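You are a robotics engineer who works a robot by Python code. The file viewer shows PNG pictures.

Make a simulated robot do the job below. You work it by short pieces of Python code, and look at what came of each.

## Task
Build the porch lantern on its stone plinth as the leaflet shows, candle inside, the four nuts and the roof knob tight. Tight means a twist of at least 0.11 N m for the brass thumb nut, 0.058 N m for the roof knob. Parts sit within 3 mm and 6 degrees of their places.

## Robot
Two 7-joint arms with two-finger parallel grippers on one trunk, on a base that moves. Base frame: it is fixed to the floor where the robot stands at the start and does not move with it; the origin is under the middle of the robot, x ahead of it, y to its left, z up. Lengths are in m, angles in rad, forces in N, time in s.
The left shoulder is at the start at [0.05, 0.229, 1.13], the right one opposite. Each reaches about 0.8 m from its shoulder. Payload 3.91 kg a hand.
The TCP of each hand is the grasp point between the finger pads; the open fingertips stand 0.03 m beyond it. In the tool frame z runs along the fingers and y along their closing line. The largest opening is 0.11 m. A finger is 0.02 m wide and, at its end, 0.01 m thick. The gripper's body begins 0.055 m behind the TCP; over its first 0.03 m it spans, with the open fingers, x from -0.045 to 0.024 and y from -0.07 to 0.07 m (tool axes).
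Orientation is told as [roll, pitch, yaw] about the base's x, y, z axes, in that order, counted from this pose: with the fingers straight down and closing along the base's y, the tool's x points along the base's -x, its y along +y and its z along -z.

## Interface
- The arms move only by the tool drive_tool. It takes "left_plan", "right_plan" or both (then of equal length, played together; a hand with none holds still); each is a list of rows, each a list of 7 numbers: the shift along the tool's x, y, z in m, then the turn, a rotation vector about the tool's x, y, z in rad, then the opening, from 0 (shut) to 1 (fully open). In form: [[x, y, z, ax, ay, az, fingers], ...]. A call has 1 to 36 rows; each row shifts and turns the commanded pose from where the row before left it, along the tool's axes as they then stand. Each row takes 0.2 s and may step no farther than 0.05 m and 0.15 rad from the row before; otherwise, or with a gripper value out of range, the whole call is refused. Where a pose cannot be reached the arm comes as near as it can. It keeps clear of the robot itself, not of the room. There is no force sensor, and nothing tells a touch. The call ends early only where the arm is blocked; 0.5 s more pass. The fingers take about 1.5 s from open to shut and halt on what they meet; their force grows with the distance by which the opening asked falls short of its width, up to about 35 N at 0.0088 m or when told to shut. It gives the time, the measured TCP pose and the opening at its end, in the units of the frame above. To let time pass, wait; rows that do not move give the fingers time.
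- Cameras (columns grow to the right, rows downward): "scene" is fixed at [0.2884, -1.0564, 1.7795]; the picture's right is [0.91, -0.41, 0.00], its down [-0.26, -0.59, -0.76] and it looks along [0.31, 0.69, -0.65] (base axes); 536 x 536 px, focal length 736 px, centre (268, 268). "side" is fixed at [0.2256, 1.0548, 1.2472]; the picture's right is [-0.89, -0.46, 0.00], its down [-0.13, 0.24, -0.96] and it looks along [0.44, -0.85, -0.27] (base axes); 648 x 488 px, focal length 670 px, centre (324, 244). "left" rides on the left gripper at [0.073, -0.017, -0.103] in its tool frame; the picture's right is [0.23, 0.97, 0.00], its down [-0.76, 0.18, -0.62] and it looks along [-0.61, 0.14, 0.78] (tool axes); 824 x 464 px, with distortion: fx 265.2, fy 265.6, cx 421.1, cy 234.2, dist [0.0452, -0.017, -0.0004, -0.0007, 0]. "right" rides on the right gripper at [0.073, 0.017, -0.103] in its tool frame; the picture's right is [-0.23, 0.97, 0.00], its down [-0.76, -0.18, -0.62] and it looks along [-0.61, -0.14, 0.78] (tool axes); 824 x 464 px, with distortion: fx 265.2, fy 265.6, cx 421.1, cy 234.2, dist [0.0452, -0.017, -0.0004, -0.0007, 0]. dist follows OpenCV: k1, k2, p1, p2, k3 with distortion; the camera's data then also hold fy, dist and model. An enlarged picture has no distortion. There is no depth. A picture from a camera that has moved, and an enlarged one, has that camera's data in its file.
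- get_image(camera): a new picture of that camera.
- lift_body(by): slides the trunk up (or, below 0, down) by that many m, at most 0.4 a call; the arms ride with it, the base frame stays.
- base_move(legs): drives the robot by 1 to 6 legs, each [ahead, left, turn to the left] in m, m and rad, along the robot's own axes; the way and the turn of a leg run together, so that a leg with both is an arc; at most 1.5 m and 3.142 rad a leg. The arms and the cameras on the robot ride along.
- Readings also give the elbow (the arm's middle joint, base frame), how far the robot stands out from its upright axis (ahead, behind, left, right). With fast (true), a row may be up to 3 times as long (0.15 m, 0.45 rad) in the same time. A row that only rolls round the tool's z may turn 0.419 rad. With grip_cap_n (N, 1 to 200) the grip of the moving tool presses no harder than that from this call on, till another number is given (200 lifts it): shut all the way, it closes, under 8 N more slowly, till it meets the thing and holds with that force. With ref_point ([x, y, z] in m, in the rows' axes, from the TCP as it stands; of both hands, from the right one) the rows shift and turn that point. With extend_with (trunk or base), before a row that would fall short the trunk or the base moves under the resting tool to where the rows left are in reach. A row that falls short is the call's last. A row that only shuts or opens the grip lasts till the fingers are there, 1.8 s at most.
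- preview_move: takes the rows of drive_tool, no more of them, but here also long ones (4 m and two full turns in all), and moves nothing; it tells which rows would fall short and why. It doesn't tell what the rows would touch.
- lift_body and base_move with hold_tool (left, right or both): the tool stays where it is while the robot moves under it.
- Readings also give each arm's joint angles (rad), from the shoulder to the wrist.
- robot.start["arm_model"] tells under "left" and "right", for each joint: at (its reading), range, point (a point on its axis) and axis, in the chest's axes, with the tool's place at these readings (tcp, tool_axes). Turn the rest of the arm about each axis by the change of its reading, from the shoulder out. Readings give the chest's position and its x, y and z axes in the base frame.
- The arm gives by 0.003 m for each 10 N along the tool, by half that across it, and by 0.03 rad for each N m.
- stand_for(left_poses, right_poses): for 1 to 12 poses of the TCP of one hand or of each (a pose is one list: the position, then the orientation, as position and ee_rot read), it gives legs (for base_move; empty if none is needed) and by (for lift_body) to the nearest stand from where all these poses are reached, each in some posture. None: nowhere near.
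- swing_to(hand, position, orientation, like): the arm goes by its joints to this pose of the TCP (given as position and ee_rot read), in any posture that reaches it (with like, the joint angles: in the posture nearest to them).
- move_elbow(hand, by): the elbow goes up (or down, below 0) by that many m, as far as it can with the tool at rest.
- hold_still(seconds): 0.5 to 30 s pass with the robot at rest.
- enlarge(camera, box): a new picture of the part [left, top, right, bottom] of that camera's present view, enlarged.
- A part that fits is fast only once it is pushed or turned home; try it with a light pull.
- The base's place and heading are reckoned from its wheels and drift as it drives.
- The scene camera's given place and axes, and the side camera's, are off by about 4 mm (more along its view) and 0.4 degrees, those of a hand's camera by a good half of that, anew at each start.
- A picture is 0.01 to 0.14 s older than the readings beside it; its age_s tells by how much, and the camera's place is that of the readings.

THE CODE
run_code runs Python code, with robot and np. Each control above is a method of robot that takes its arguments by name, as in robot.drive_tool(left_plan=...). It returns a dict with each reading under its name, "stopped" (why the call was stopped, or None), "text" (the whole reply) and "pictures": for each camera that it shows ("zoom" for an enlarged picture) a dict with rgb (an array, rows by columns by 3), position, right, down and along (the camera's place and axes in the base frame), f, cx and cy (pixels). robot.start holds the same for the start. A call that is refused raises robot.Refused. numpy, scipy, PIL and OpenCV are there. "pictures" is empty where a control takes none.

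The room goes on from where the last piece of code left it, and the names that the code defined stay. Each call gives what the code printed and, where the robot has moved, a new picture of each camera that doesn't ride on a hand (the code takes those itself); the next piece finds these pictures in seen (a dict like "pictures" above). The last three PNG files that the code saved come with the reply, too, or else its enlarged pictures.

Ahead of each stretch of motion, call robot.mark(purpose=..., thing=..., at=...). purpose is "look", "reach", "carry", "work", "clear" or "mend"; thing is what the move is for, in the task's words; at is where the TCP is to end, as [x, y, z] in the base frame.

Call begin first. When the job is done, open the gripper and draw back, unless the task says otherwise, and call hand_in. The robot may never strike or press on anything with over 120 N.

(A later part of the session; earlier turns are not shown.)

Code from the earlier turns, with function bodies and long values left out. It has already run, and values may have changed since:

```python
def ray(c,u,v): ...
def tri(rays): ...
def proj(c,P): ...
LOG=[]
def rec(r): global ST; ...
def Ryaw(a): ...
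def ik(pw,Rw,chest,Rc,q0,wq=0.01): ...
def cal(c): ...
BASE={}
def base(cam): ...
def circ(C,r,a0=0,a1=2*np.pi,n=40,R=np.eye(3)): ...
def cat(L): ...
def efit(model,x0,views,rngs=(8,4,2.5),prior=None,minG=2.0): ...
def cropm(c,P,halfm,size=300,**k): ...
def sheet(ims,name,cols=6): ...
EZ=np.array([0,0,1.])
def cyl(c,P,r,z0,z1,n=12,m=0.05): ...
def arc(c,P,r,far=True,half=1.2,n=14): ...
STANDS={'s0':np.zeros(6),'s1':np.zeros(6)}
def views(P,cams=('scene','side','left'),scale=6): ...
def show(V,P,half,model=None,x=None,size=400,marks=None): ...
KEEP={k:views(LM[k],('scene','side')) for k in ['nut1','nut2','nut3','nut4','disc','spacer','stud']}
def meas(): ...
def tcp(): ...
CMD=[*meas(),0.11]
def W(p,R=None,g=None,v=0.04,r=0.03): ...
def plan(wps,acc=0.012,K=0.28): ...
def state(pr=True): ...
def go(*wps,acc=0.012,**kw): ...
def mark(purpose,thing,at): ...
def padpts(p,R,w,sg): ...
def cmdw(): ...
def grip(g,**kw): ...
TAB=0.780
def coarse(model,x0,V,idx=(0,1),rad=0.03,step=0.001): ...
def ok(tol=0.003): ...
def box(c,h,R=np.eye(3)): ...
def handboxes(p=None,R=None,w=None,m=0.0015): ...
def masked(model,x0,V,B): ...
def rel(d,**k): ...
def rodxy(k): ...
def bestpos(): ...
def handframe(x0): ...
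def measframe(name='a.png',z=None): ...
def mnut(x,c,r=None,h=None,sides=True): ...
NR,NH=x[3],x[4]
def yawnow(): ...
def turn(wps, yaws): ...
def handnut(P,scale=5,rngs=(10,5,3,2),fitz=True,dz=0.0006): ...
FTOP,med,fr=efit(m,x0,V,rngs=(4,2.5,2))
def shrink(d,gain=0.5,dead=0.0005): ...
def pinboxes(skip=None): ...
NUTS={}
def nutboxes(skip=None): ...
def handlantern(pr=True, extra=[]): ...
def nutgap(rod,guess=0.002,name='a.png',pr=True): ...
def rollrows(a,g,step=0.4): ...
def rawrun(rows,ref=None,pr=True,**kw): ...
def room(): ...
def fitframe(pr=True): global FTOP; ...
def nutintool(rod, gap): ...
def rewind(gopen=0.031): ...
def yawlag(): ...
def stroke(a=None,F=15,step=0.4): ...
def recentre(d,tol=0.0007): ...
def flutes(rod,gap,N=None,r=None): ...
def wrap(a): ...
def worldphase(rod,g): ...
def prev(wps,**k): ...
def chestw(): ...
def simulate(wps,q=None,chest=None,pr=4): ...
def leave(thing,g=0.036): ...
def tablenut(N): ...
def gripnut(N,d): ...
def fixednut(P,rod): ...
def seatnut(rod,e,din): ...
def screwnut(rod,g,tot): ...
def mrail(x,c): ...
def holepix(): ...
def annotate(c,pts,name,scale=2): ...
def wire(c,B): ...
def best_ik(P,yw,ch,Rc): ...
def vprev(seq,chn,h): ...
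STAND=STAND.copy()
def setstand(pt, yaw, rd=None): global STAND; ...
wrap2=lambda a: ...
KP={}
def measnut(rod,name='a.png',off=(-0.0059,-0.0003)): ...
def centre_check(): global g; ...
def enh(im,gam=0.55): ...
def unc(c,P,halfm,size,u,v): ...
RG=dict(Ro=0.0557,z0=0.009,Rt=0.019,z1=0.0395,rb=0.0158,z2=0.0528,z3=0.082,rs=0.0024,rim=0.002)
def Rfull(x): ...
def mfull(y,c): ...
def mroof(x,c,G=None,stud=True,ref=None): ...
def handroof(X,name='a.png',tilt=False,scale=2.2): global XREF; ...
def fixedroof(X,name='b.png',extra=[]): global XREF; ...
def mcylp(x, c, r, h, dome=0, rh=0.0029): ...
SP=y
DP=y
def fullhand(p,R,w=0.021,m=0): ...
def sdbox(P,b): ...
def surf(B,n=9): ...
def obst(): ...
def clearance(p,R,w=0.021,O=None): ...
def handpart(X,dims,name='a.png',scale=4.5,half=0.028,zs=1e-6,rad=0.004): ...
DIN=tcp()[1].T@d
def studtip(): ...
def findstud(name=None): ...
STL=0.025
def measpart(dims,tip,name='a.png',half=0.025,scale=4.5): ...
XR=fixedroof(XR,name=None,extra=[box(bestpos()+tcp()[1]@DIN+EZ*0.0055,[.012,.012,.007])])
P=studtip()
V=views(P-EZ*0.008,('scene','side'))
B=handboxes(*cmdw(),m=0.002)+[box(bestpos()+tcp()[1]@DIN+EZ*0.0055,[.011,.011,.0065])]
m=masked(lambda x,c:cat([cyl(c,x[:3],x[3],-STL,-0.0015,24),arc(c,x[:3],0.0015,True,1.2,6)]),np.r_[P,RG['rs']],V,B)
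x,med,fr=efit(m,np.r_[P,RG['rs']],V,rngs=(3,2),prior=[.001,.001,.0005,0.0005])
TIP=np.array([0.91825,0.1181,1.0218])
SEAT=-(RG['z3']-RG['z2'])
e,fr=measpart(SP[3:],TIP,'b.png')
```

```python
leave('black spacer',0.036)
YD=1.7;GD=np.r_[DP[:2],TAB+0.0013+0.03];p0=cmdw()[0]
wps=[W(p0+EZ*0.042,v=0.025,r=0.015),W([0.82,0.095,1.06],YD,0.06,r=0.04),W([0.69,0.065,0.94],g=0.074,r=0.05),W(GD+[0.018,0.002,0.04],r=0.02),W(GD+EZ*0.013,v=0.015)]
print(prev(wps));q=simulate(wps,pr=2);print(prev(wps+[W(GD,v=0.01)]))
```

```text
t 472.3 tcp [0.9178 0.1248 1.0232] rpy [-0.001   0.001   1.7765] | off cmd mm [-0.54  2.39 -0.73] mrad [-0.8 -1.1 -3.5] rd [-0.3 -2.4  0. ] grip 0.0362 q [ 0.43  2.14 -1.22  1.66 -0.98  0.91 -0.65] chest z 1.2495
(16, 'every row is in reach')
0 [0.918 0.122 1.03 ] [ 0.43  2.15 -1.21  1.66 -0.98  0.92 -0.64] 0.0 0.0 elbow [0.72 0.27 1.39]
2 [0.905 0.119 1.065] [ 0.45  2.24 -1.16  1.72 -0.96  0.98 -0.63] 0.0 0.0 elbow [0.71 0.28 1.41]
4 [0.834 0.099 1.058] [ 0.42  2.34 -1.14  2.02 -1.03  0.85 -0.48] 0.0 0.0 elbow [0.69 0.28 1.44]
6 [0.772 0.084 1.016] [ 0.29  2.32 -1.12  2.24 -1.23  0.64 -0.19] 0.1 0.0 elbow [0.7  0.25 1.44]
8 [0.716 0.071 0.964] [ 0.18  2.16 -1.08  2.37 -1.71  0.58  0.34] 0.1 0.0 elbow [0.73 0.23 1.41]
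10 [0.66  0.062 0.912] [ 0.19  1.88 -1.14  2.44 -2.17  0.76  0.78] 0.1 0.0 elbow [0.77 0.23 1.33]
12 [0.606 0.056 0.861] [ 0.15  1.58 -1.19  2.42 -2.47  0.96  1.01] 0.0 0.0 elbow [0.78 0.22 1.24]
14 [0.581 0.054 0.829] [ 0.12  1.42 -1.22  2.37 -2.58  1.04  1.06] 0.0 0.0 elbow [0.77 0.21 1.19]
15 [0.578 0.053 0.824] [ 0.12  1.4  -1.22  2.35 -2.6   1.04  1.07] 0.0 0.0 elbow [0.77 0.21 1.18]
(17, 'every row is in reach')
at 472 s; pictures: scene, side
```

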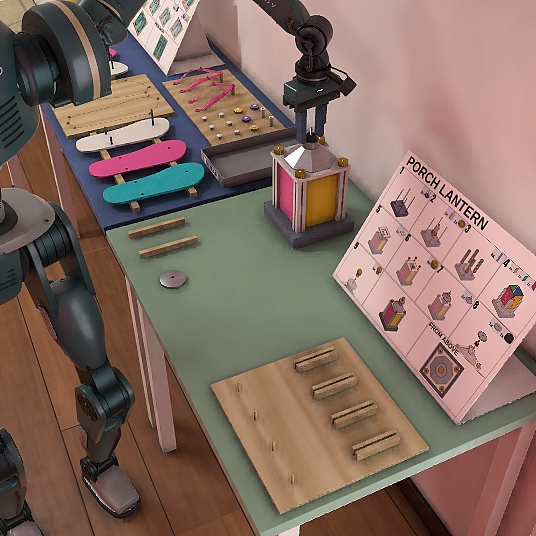

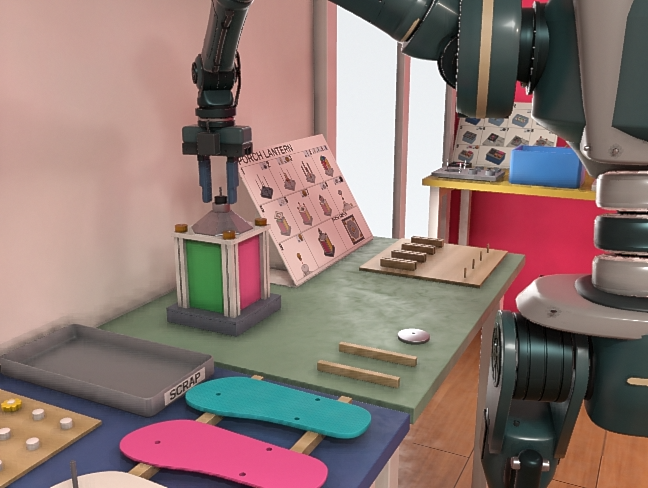

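```python
wps=[W(p0+EZ*0.042,v=0.025,r=0.015),W([0.82,0.095,1.06],YD,0.06,r=0.04),W([0.70,0.065,0.925],g=0.074,r=0.05),W(GD+[0.018,0.002,0.036],r=0.02),W(GD+EZ*0.013,v=0.015)]
mark('reach','grey disc',GD);go(*wps);d,fr,im=handpart(DP,DP[3:],scale=3,half=0.05)
V=views(GD-EZ*0.025,('scene','side'),5);sheet(show(V,GD-EZ*0.025,0.06,size=600,marks=np.vstack([padpts(bestpos(),cmdw()[1],ST['left_grip_width']/2,s)[0] for s in(-1,1)])),'b.png')
```

```text
t 476.0 tcp [0.5757 0.0541 0.8249] rpy [-0.0005  0.0008  1.6967] | off cmd mm [-1.86  0.93  0.63] mrad [-0.7 -0.6 -3.3] rd [ 1.3 -0.4  0.2] grip 0.074 q [-0.02  1.39 -1.06  2.36 -2.59  1.06  1.04] chest z 1.249
part from tool [  0.93   1.25 -44.82] in tool [-1.16 -1.05 44.82] 0.73 0.72
at 476 s; pictures: scene, side, a.png, b.png
```

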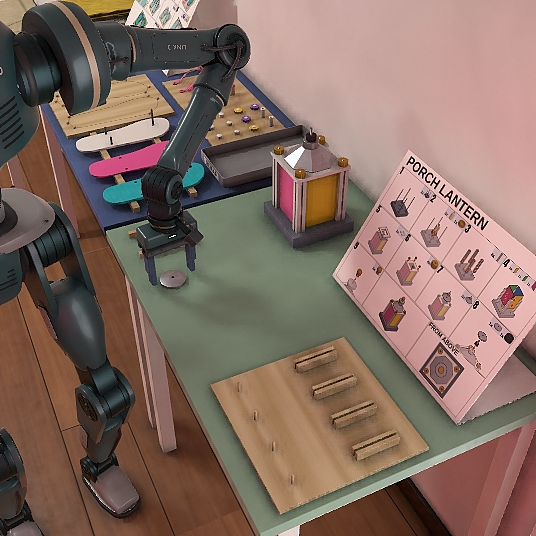

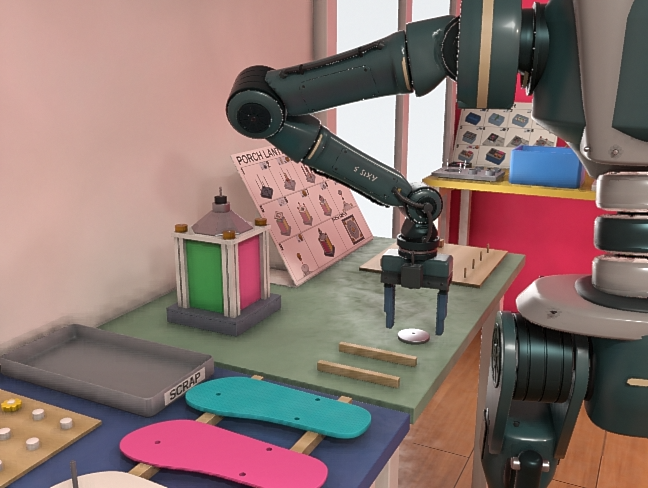

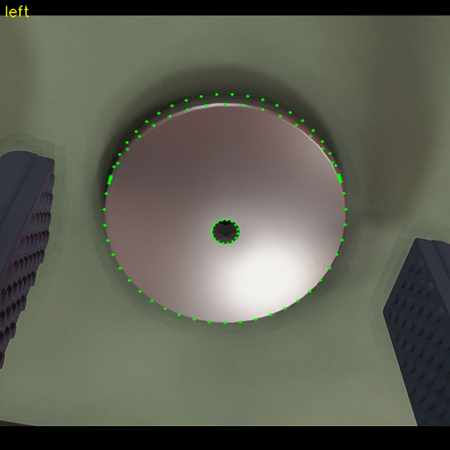

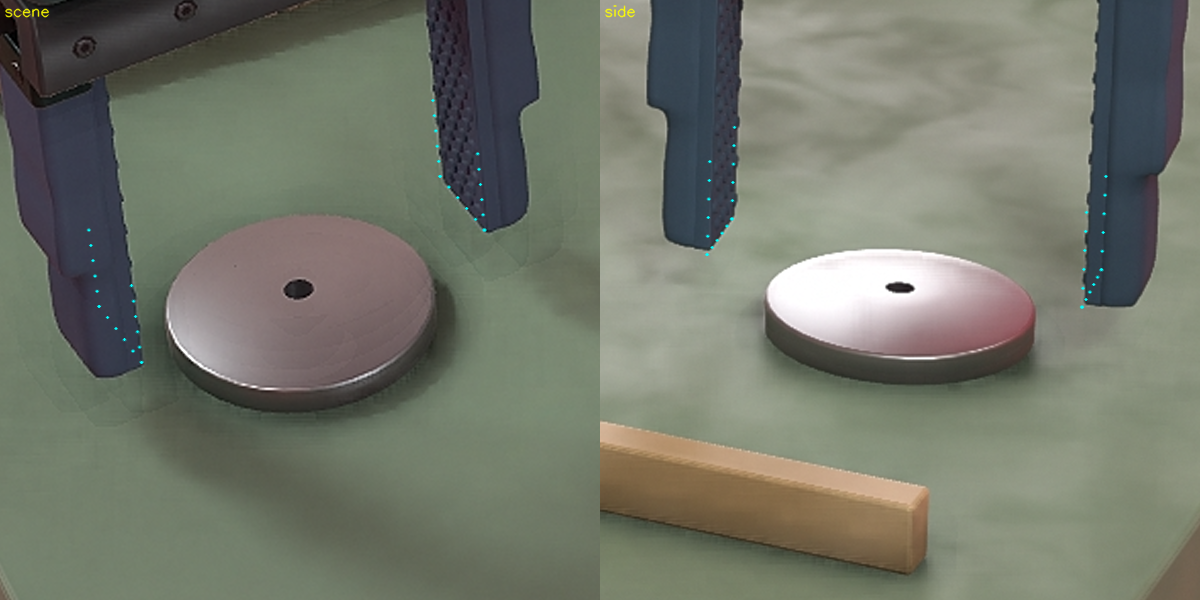

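```python
go(rel(np.r_[shrink(d[:2]),d[2]+0.0312],v=0.007,g=0.066),acc=0.006);ok(0.006);d,fr,im=handpart(DP,DP[3:],scale=3,half=0.05);assert np.linalg.norm(d[:2])<0.002
grip(0.0,grip_cap_n=15);assert 0.050<ST['left_grip_width']<0.055
d,fr,im=handpart(DP,DP[3:],scale=3,half=0.05);DIN=tcp()[1].T@d
V=views(GD-EZ*0.025,('scene','side'),6);sheet(show(V,GD-EZ*0.025,0.045,lambda x,c:mcylp(x,c,*DP[3:]),DP[:3],size=600),'b.png')
```

```text
t 477.6 tcp [0.5765 0.0555 0.8103] rpy [-0.0018  0.0022  1.6954] | off cmd mm [-1.68  1.46 -0.37] mrad [-1.9 -2.1 -4.6] rd [ 1.1 -1.   0.7] grip 0.0669 q [-0.04  1.36 -1.08  2.31 -2.62  1.04  1.03] chest z 1.249
part from tool [  0.01   0.25 -30.83] in tool [-0.32  0.02 30.83] 0.59 0.67
t 478.8 tcp [0.5763 0.0555 0.8104] rpy [-0.0018  0.002   1.6953] | off cmd mm [-1.87  1.49 -0.26] mrad [-1.8 -2.1 -4.7] rd [ 1.1 -1.   0.6] grip 0.0525 q [-0.04  1.36 -1.08  2.31 -2.62  1.04  1.03] chest z 1.249
part from tool [  0.4    0.26 -30.86] in tool [-0.27 -0.37 30.86] 0.7 0.64
at 479 s; pictures: scene, side, a.png, b.png
```

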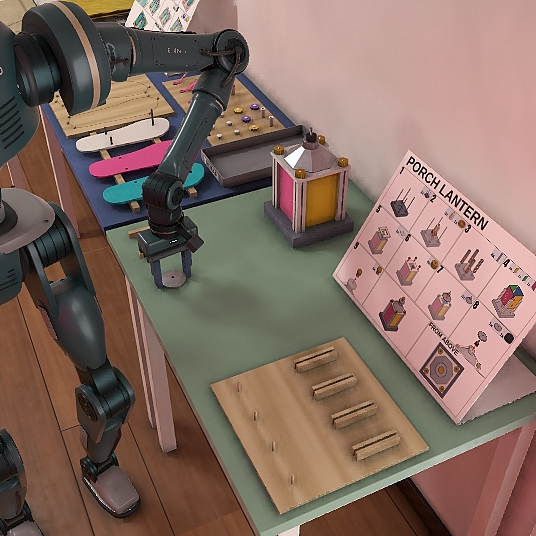

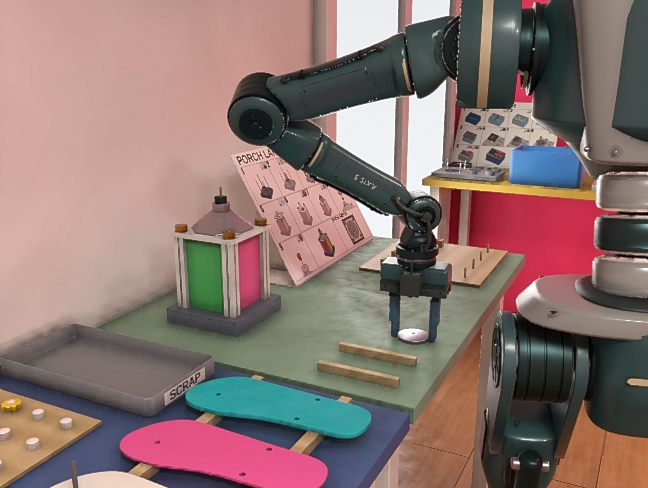

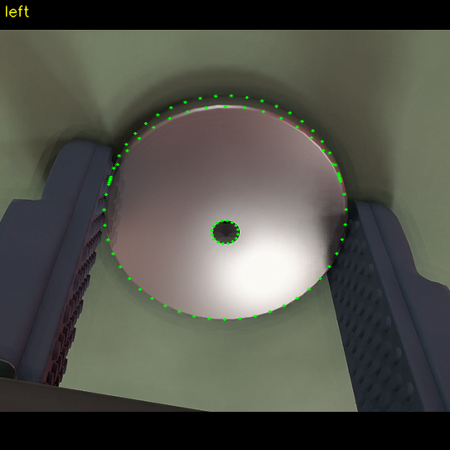

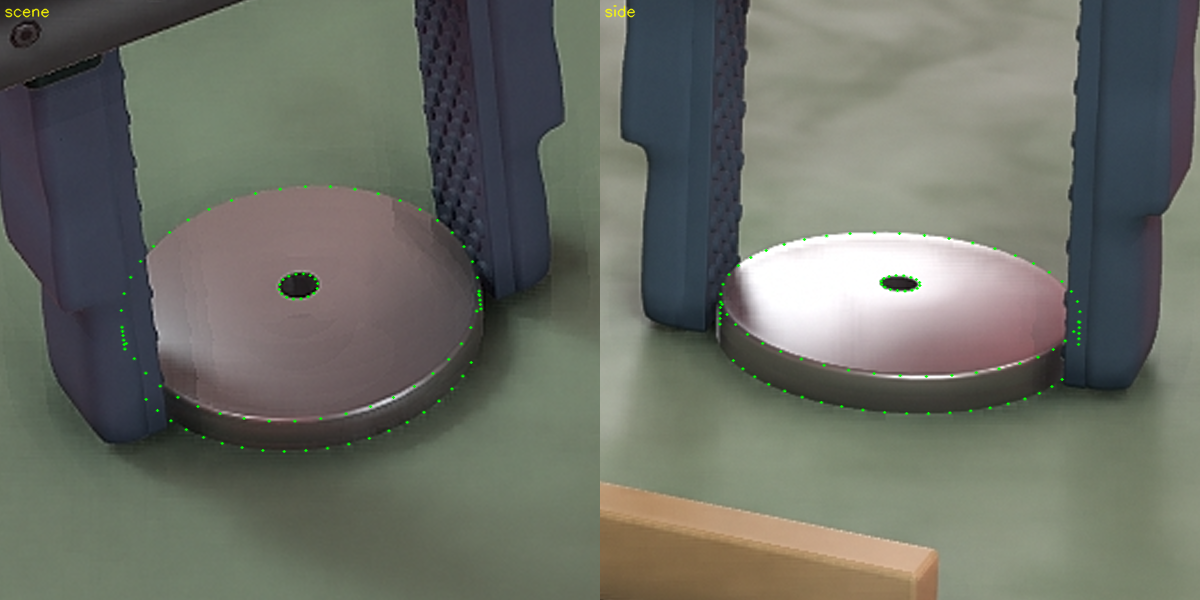

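```python
XR=fixedroof(XR,name='c.png',extra=[box(np.r_[TIP[:2],TIP[2]+SEAT+0.0055],[.0115,.0115,.0065])]);print(studtip())
TIP=np.r_[0.5*(studtip()[:2]+TIP[:2]),1.0218]
yw=1.7;T=TIP+[0.0006,0.0005,0.0042]-Ryaw(yw)@DIN;p0=cmdw()[0]
wps=[W(p0+[0.002,0,0.025],v=0.015,r=0.015),W([0.70,0.065,0.925],r=0.05),W([0.81,0.093,1.075],r=0.04),W(T+EZ*0.02,yw,r=0.012),W(T,v=0.008)]
print(prev(wps),[min(clearance(p,R,0.027)[k] for k in('lantern','top')) for p,R,g in plan(wps,0.01)])
mark('carry','grey disc',T-EZ*0.022);go(*wps,acc=0.01);e,fr=measpart(DP[3:],TIP,half=0.042,scale=3)
```

```text
fixed roof [ 0.9184  0.1181  0.9398  0.0204  0.0016 -0.0012] 0.31 0.79
[0.9183 0.118  1.0217]
(16, 'every row is in reach') [220.5, 218.3, 203.4, 176.8, 145.7, 115.8, 95.7, 80.4, 63.0, 59.2, 48.7, 26.2, 24.1, 24.6, 18.6, 9.4, 4.9]
t 482.6 tcp [0.9174 0.1198 1.0563] rpy [-0.0027 -0.0009  1.6974] | off cmd mm [-1.11  1.56 -0.57] mrad [ 1.2 -2.5 -2.6] rd [ 1.3 -1.8  0.3] grip 0.0527 q [ 0.42  2.2  -1.16  1.66 -0.94  0.97 -0.74] chest z 1.2495
part from tool [  0.29   0.45 -30.86] in tool [-0.39 -0.27 30.86] 0.55 0.68
bottom-tip by readings [0.34 0.97 4.  ] by fixed [ 0.55 -0.61  4.23] 0.87
at 483 s; pictures: scene, side, c.png, a.png
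```

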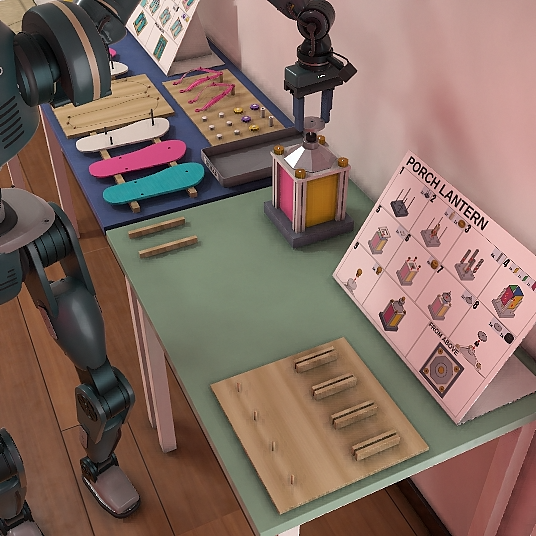

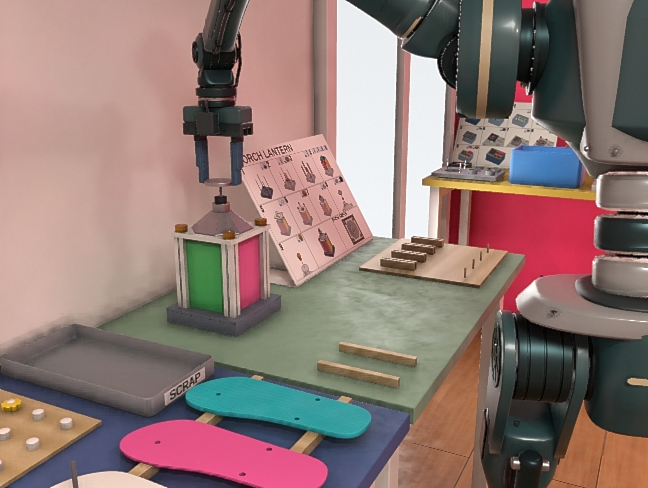

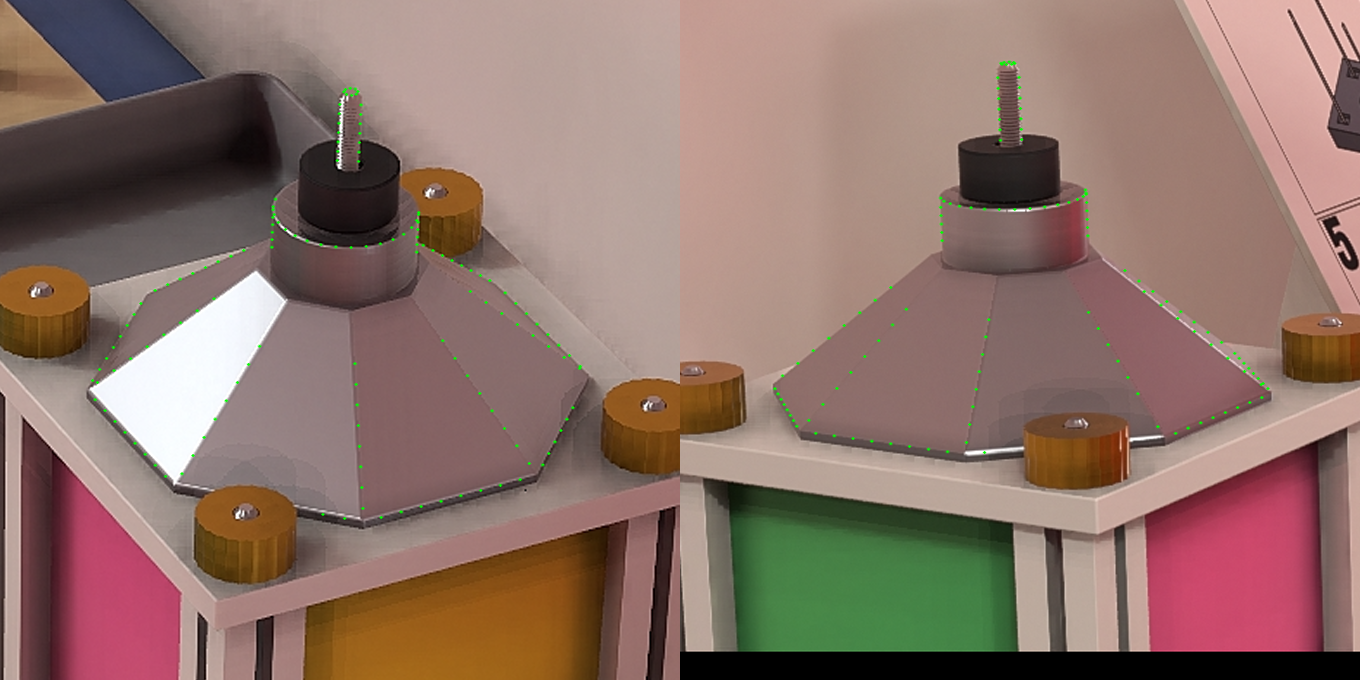

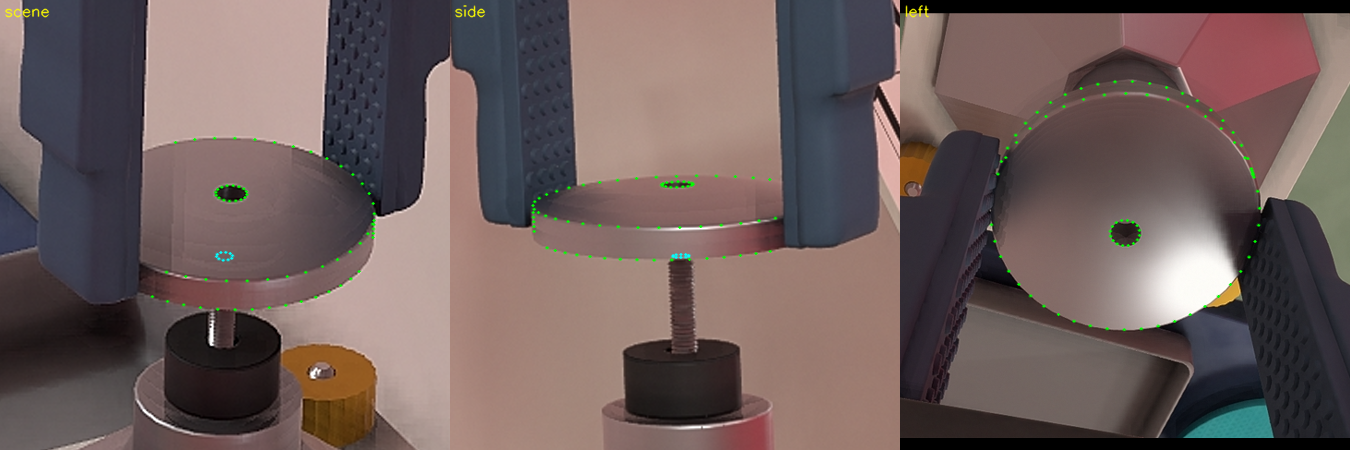

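```python
c_=-shrink(e[:2]);p0=cmdw()[0]
go(W(p0+np.r_[c_,-0.002],v=0.003,r=0.0005),W(p0+np.r_[c_,-e[2]-0.0035],v=0.003),acc=0.003)
e,fr=measpart(DP[3:],TIP,half=0.042,scale=3);zc=(cmdw()[0]+cmdw()[1]@DIN-TIP)[2];print('by cmd',zc*1000)
assert e[2]<-0.0025
SEAT2=SEAT+SP[4]
go(rel(np.r_[-shrink(e[:2])*0.7,SEAT2-e[2]-0.0005],v=0.005),acc=0.003)
e,fr=measpart(DP[3:],TIP,'b.png',half=0.042,scale=3);print('by cmd',(cmdw()[0]+cmdw()[1]@DIN-TIP)*1000,SEAT2)
```

```text
t 483.7 tcp [0.9178 0.1195 1.0494] rpy [-0.0018  0.0015  1.696 ] | off cmd mm [-0.49  0.92  0.3 ] mrad [-1.2 -2.  -4. ] rd [-0.   0.2  0.1] grip 0.0527 q [ 0.41  2.18 -1.17  1.66 -0.95  0.96 -0.74] chest z 1.2495
part from tool [  0.3    0.3  -30.86] in tool [-0.3  -0.28 30.86] 0.55 0.73
bottom-tip by readings [ 0.03  1.29 -3.35] by fixed [-0.28 -0.67 -3.16] 0.89
by cmd -3.5255088163435033
t 484.9 tcp [0.9175 0.1207 1.0335] rpy [-0.0016  0.0012  1.6966] | off cmd mm [-0.91  1.91 -0.38] mrad [-1.  -1.7 -3.4] rd [ 0.6 -1.   1.1] grip 0.0527 q [ 0.41  2.16 -1.19  1.66 -0.96  0.92 -0.73] chest z 1.2495
part from tool [  0.31   0.24 -30.86] in tool [-0.24 -0.29 30.86] 0.71 0.69
bottom-tip by readings [  0.09   1.66 -18.74] by fixed [ -0.23   0.58 -17.57] 0.86
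by cmd [  0.421    1.0381 -18.8186] -0.01795599686645631
at 485 s; pictures: scene, side, a.png, b.png
```

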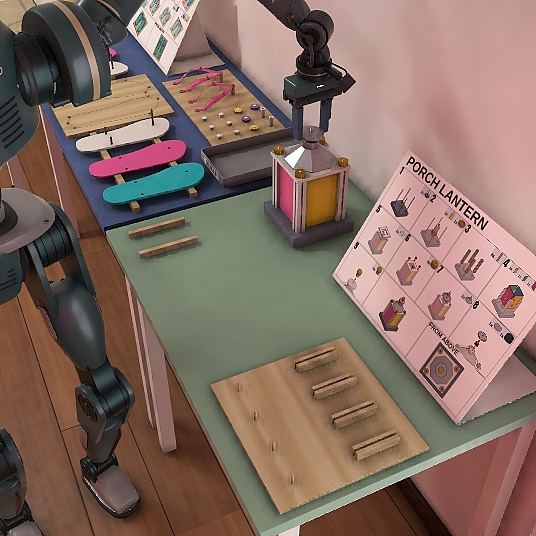

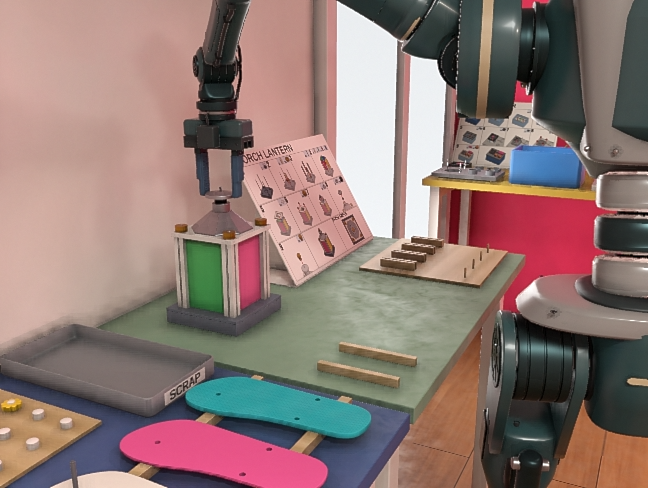

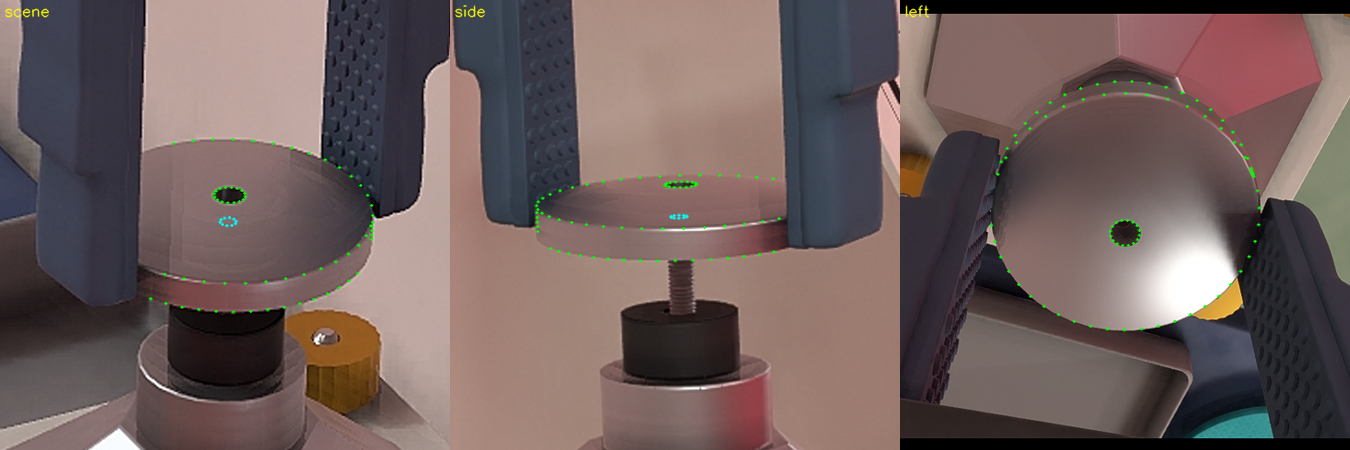

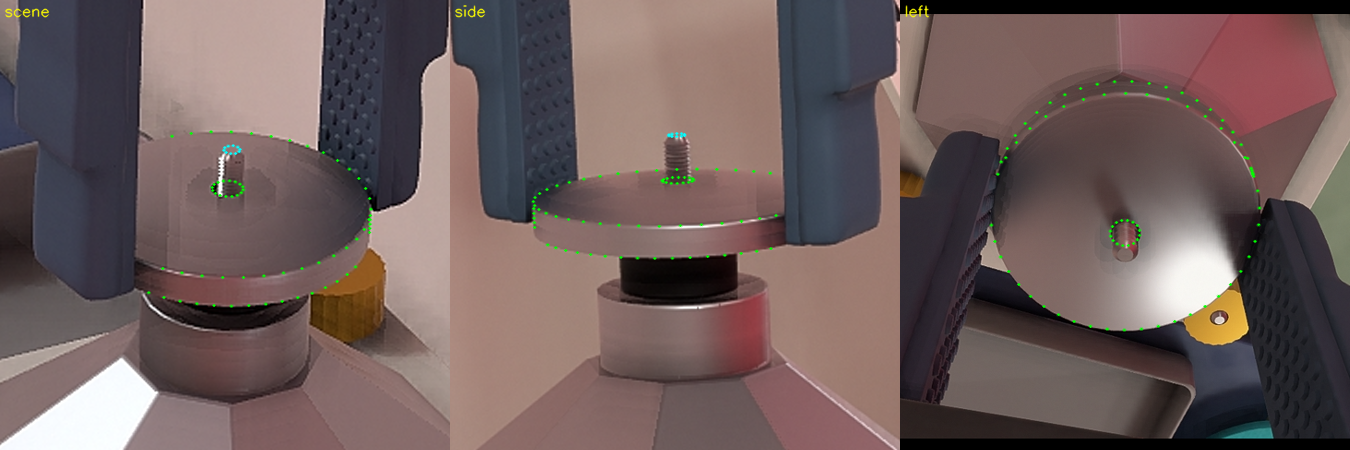

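```python
leave('grey disc',0.066)
V=views(TIP-EZ*0.015,('scene','side'));m=masked(lambda x,c:mcylp(x,c,*DP[3:]),TIP+EZ*SEAT2,V,handboxes(*cmdw(),m=0.0015));x,med,fr=efit(m,TIP+EZ*SEAT2,V,rngs=(4,3,2));print((x-TIP)*1000,med,fr);XD=x
K=np.array([1.044,0.004,0.795]);c1=KP['knob'][0];cs0=cal(base('side'))
ims=[enh(cropm(c1,K,0.03,600),0.7),enh(cropm(cs0,K,0.03,600),0.7)]
sheet(ims,'a.png')
print([ (k,[ (o['name'] if isinstance(o,dict) and 'name' in o else type(o)) for o in (v if isinstance(v,list) else [v])]) for k,v in KEEP.items()])
# every stored hand picture in which the knob is in view
cand=[]
for (cam,n),b in BASE.items():
    if cam!='left': continue
    l=LOG[n-1];T_=STANDS['s3'] if l['clock']>381 else STANDS['s2']
    c=cal(dict(b,name='left',T=T_));P=K-c['position']
    if P@c['along']<0.1: continue
    u,v=proj(c,K)[0]
    if 10<u<810 and 5<v<300 and np.linalg.norm(P)<0.36: cand.append((np.linalg.norm(P),l['clock'],c))
cand.sort(key=lambda t:t[1]);print(len(cand))
sheet([cropm(c,K,0.04,130,label='%d'%t) for _,t,c in cand[:70]],'b.png',10)
```

```text
t 485.5 tcp [0.9176 0.1208 1.0336] rpy [-0.002   0.0012  1.6968] | off cmd mm [-0.77  2.01 -0.29] mrad [-0.9 -2.1 -3.2] rd [ 0.5 -1.1  1.1] grip 0.0657 q [ 0.41  2.16 -1.19  1.66 -0.96  0.92 -0.73] chest z 1.2495
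[ -0.0554   0.6629 -18.1342] 0.2463502677460201 0.9041095890410958
[('nut1', ['scene', 'side']), ('nut2', ['scene', 'side']), ('nut3', ['scene', 'side']), ('nut4', ['scene', 'side']), ('disc', ['scene', 'side']), ('spacer', ['scene', 'side']), ('stud', ['scene', 'side'])]
41
at 486 s; pictures: scene, side, a.png, b.png
```

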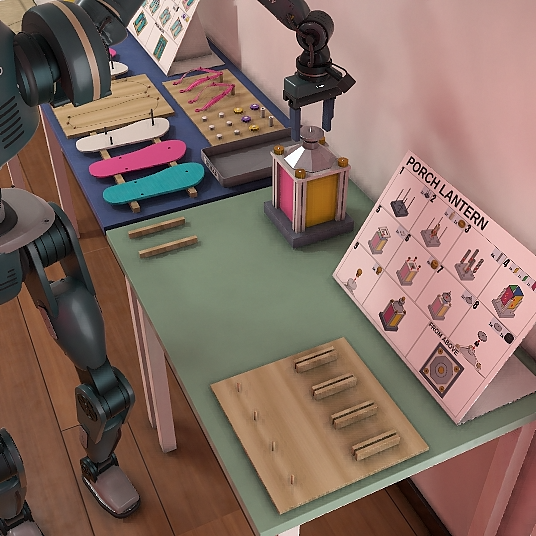

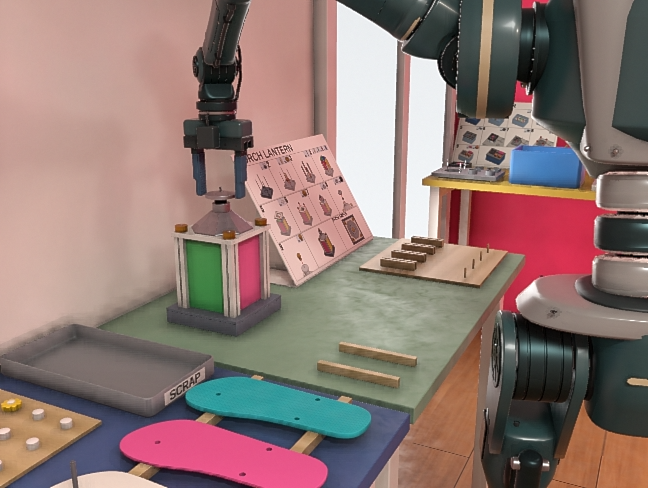

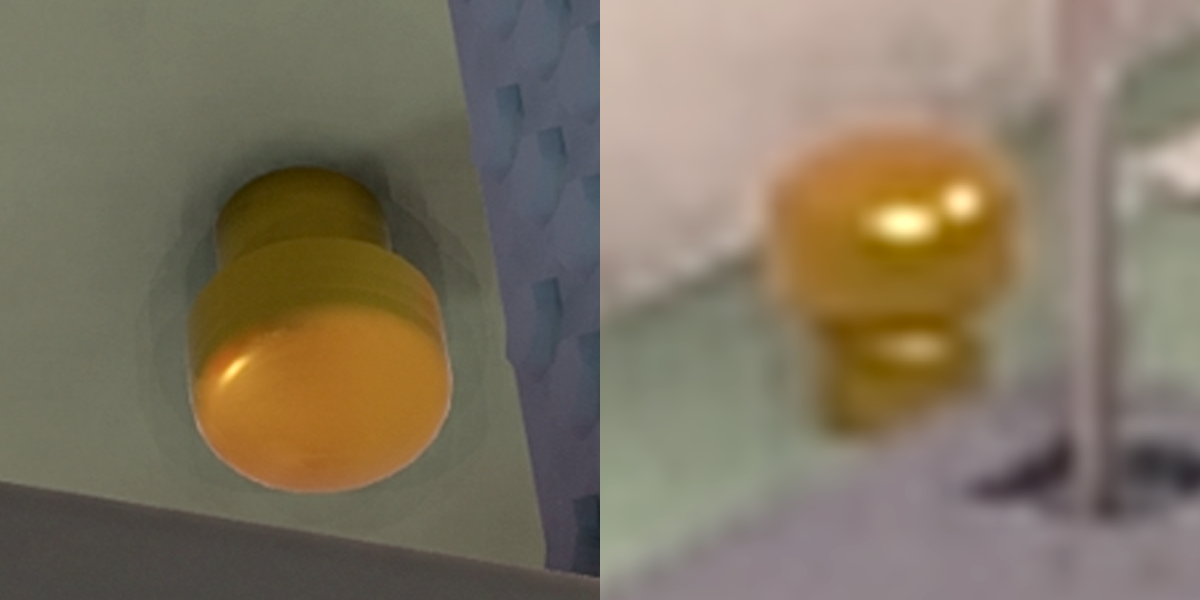

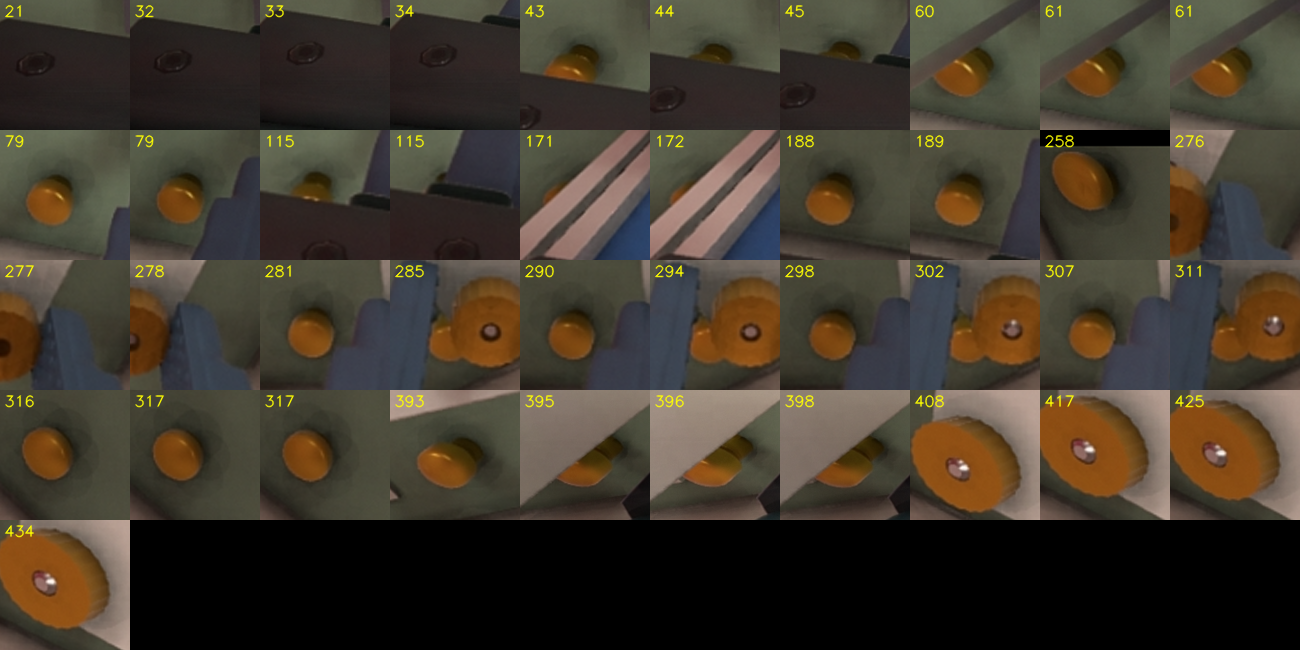

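```python
KG=dict(rs=0.0085,hs=0.013,rh=0.0125,zb=0.025,hd=0.006)
def mknob(x,c,G=None,stem=True):
    G=KG if G is None else G;P=np.array(x[:3]);L=[cyl(c,P,G['rh'],G['hs']+0.001,G['zb'],7),arc(c,P+EZ*G['hs'],G['rh'],False,1.25,20)]
    S_=np.array([G['rh'],G['rh'],G['hd']]);C=P+EZ*G['zb'];o=(c['position']-C)/S_;n=np.linalg.norm(o);u=o/n
    a=np.cross(EZ,u);a/=np.linalg.norm(a);b=np.cross(u,a);t=np.linspace(0.15,np.pi-0.15,24)[:,None]
    Q=C+(u/n+np.sqrt(1-1/n**2)*(np.cos(t)*a+np.sin(t)*b))*S_;Tn=(-np.sin(t)*a+np.cos(t)*b)*S_;L.append((Q,Tn/np.linalg.norm(Tn,axis=1)[:,None]))
    if stem:
        v=c['position']-XK[:3];el=v[2]/np.hypot(*v[:2]);top=0.0125-0.0095*el
        if top>0.003: L.append(cyl(c,P,G['rs'],0.001,top,6))
        if 0.0125/max(el,1e-6)>0.0065: L.append(arc(c,P,G['rs'],False,1.2 if el<1.3 else 0.7,16))
    return cat(L)
XK=np.array([1.042,0.004,TAB]);kk=['rs','hs','rh','zb','hd']
y0=np.r_[1.041,0.005,[KG[k] for k in kk]]
mk=lambda y,c:mknob([y[0],y[1],TAB],c,dict(zip(kk,y[2:])))
x0=coarse(lambda x,c:mknob(x,c),[1.041,0.005,TAB],[c1],rad=0.004,step=0.0005);y0[:2]=x0[:2]
y,med,fr=efit(mk,y0,[c1],rngs=(8,5,3,2),prior=[1,1,1,1,1,0.003,0.002]);print(y.round(5),med,fr);KG.update(zip(kk,y[2:]))
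ims=[cropm(c1,K,0.03,400,pts=mk(y,c1)[0])]
for c in [cs0]+[c for _,t,c in cand if int(t) in(79,188,393,316)][:5]:
    x0=coarse(lambda x,c:mknob(x,c),[1.043,0.004,TAB],[c],rad=0.005,step=0.0005);x,med,fr=efit(lambda x,c:mknob(x,c),x0,[c],rngs=(2,1.5),prior=[0.003,0.003,1e-6]);print(x.round(4),round(med,2));ims.append(cropm(c,K,0.03,400,pts=mknob(x,c)[0][::2]))
sheet(ims,'a.png',3)
cS=cal(base('scene'))
for a_,b_ in[((408.5,150.5),(231,153.5)),((331.5,275),(295.5,285.5))]: print('leaflet corner',tri([ray(cS,*a_),ray(cs0,*b_)]))
```

```text
[1.0461 0.0001 0.0086 0.0151 0.0128 0.024  0.0056] 0.14528271046705324 0.9753086419753086
[1.0472 0.0001 0.78  ] 0.43
[ 1.0485 -0.0031  0.78  ] 0.18
[ 1.0474 -0.0029  0.78  ] 0.17
[ 1.0481 -0.0032  0.78  ] 0.15
[ 1.0499 -0.002   0.78  ] 0.11
[1.0476 0.     0.78  ] 0.14
leaflet corner (array([ 1.0277, -0.0715,  1.0465]), [np.float64(0.0020678074773639215), np.float64(0.00206780747736355)])
leaflet corner (array([ 0.8793, -0.071 ,  0.786 ]), [np.float64(0.0011824506511615514), np.float64(0.0011824506511614096)])
at 486 s; pictures: a.png
```

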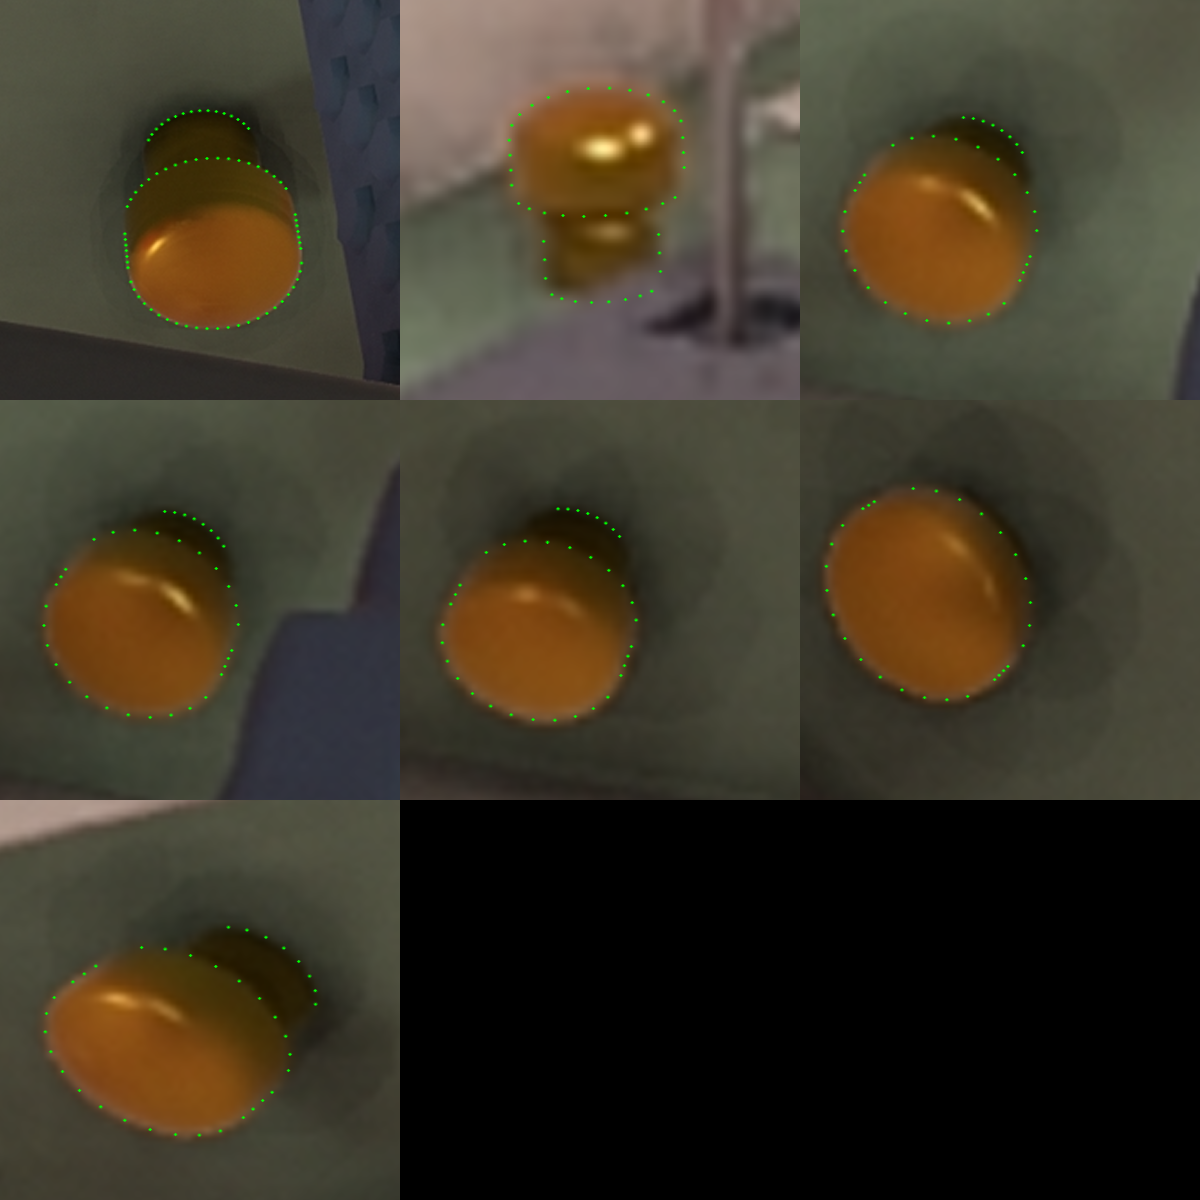

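```python
XK=np.array([1.0482,-0.0018,TAB]);YK=0.03;GK=np.array([XK[0]-0.0063,XK[1],TAB+0.010+0.03])
LA,LB=np.array([0.8793,-0.069,0.786]),np.array([1.0277,-0.069,1.047])
TOPP=np.vstack([circ(np.r_[TIP[:2],1.01],0.027,n=24)[0],[TIP]]+[circ(np.r_[rodxy(k),0.958],0.011,n=8)[0] for k in NUTS])
LEAF=LA+(LB-LA)*np.linspace(0,1,40)[:,None]
def dseg(P,a,b):
    t=np.clip((P-a)@(b-a)/((b-a)@(b-a)),0,1);return np.linalg.norm(P-a-t[:,None]*(b-a),axis=1).min()
def armclear(pts): return [round(1000*(dseg(P,pts[3],pts[5])-0.04)) for P in(TOPP,LEAF)]
def simpath(poses,q,ch,Rc,pr=3):
    for i,(p,R,g_) in enumerate(poses):
        q,e,er,pts=ik(p,R,ch,Rc,q,wq=0.05)
        if pr and(i%pr==0 or i==len(poses)-1): print(p.round(3),q.round(2),round(e*1000,1),'elbow',pts[3].round(3),'clear top,leaflet',armclear(pts))
    return q
ch,Rc=chestw();p0=cmdw()[0]
for dy,dz in[(0,-0.115),(0,-0.09),(-0.12,-0.075)]:
    print('---',dy,dz);c2=ch+[0,dy,0];q=ST['left_joint angles']
    w1=[W(p0+EZ*0.04,v=0.025,r=0.015),W([0.98,0.05,1.09],0.6,0.045,r=0.04),W([1.033,0.015,1.07],YK)]
    q=simpath(plan(w1),q,c2,Rc,0)
    A=np.array([1.033,0.015,1.07+dz]);poses=[(A+(GK+EZ*0.04-A)*t,Ryaw(YK),0) for t in np.linspace(0,1,7)]+[(GK+EZ*z,Ryaw(YK),0) for z in(0.02,0)]
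    simpath(poses,q,c2+EZ*dz,Rc,2)
```

```text
--- 0 -0.115
[1.033 0.015 0.955] [ 0.67  1.42 -0.37  0.87 -1.86  1.72 -2.46] 0.0 elbow [0.785 0.18  1.105] clear top,leaflet [64, 89]
[1.036 0.009 0.923] [ 0.64  1.38 -0.38  0.83 -1.87  1.66 -2.47] 0.0 elbow [0.784 0.172 1.092] clear top,leaflet [45, 63]
[1.039 0.004 0.892] [ 0.64  1.32 -0.4   0.76 -1.89  1.6  -2.5 ] 0.0 elbow [0.783 0.161 1.079] clear top,leaflet [28, 41]
[ 1.042 -0.002  0.86 ] [ 0.67  1.26 -0.42  0.67 -1.94  1.55 -2.54] 0.0 elbow [0.78  0.146 1.065] clear top,leaflet [11, 29]
[ 1.042 -0.002  0.82 ] [ 0.66  1.19 -0.43  0.58 -1.95  1.46 -2.58] 0.0 elbow [0.776 0.133 1.049] clear top,leaflet [-8, 34]
--- 0 -0.09
[1.033 0.015 0.98 ] [ 0.67  1.42 -0.37  0.87 -1.86  1.72 -2.46] 0.0 elbow [0.785 0.18  1.13 ] clear top,leaflet [88, 109]
[1.036 0.009 0.94 ] [ 0.62  1.38 -0.38  0.82 -1.85  1.64 -2.47] 0.0 elbow [0.784 0.172 1.115] clear top,leaflet [64, 74]
[1.039 0.004 0.9  ] [ 0.62  1.31 -0.4   0.75 -1.89  1.57 -2.51] 0.0 elbow [0.782 0.159 1.098] clear top,leaflet [41, 45]
[ 1.042 -0.002  0.86 ] [ 0.66  1.22 -0.43  0.62 -1.94  1.49 -2.56] 0.1 elbow [0.778 0.139 1.08 ] clear top,leaflet [20, 29]
[ 1.042 -0.002  0.82 ] [ 0.69  1.14 -0.46  0.49 -1.97  1.41 -2.62] 0.1 elbow [0.773 0.12  1.065] clear top,leaflet [3, 34]
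--- -0.12 -0.075
[1.033 0.015 0.995] [ 0.67  1.84 -1.05  0.99 -1.19  1.39 -2.63] 0.0 elbow [0.762 0.136 1.231] clear top,leaflet [150, 122]
[1.036 0.009 0.95 ] [ 0.66  1.77 -1.13  0.96 -1.16  1.29 -2.64] 0.0 elbow [0.768 0.125 1.214] clear top,leaflet [121, 82]
[1.039 0.004 0.905] [ 0.64  1.69 -1.2   0.89 -1.13  1.21 -2.66] 0.0 elbow [0.775 0.11  1.192] clear top,leaflet [91, 48]
[ 1.042 -0.002  0.86 ] [ 0.61  1.58 -1.23  0.79 -1.1   1.15 -2.7 ] 0.0 elbow [0.78  0.092 1.165] clear top,leaflet [63, 29]
[ 1.042 -0.002  0.82 ] [ 0.57  1.48 -1.26  0.68 -1.05  1.1  -2.76] 0.0 elbow [0.781 0.076 1.138] clear top,leaflet [42, 33]
at 486 s; pictures: none, as the robot has not moved
```

```python
p0=cmdw()[0];go(W(p0+EZ*0.035,v=0.025,r=0.012),W(p0+[0.008,-0.004,0.055],g=0.05,v=0.03))
ch,Rc=chestw();dl=Rc[:2,:2].T@np.array([0.002,-0.135]);print(dl)
mark('reach','roof knob',GK)
r=rec(robot.base_move(legs=[[float(dl[0]),float(dl[1]),0.0]]));print(r['stopped'],r['robot x, y, heading'])
CMD[0],CMD[1]=meas();state();CUR='s4';STAND=STAND.copy();STANDS[CUR]=STAND
c=cal(base('left'));annotate(c,[(np.vstack([circ(np.r_[rodxy(k),FTOP[2]+NH],NR,n=20)[0] for k in NUTS]+[circ(XK+EZ*0.024,0.0128,n=20)[0]]),(0,255,0))],'a.png',1.6)
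```

```text
t 486.9 tcp [0.9256 0.1165 1.0894] rpy [-0.0042  0.0016  1.6949] | off cmd mm [-0.8   1.69  0.54] mrad [-1.1 -4.4 -5.1] rd [ 1.6 -1.4 -0.7] grip 0.0498 q [ 0.42  2.23 -1.1   1.61 -0.91  1.06 -0.76] chest z 1.2495
[ 0.1306 -0.0341]
None [0.2402, -0.0053, -1.252]
t 488.5 tcp [ 0.9271 -0.0165  1.0887] rpy [-0.003   0.0006  1.6972] | off cmd mm [0. 0. 0.] mrad [0. 0. 0.] rd [ 0.6 -0.3 -0.2] grip 0.0498 q [ 0.42  2.23 -1.1   1.61 -0.91  1.06 -0.76] chest z 1.2494
at 489 s; pictures: scene, side, a.png
```

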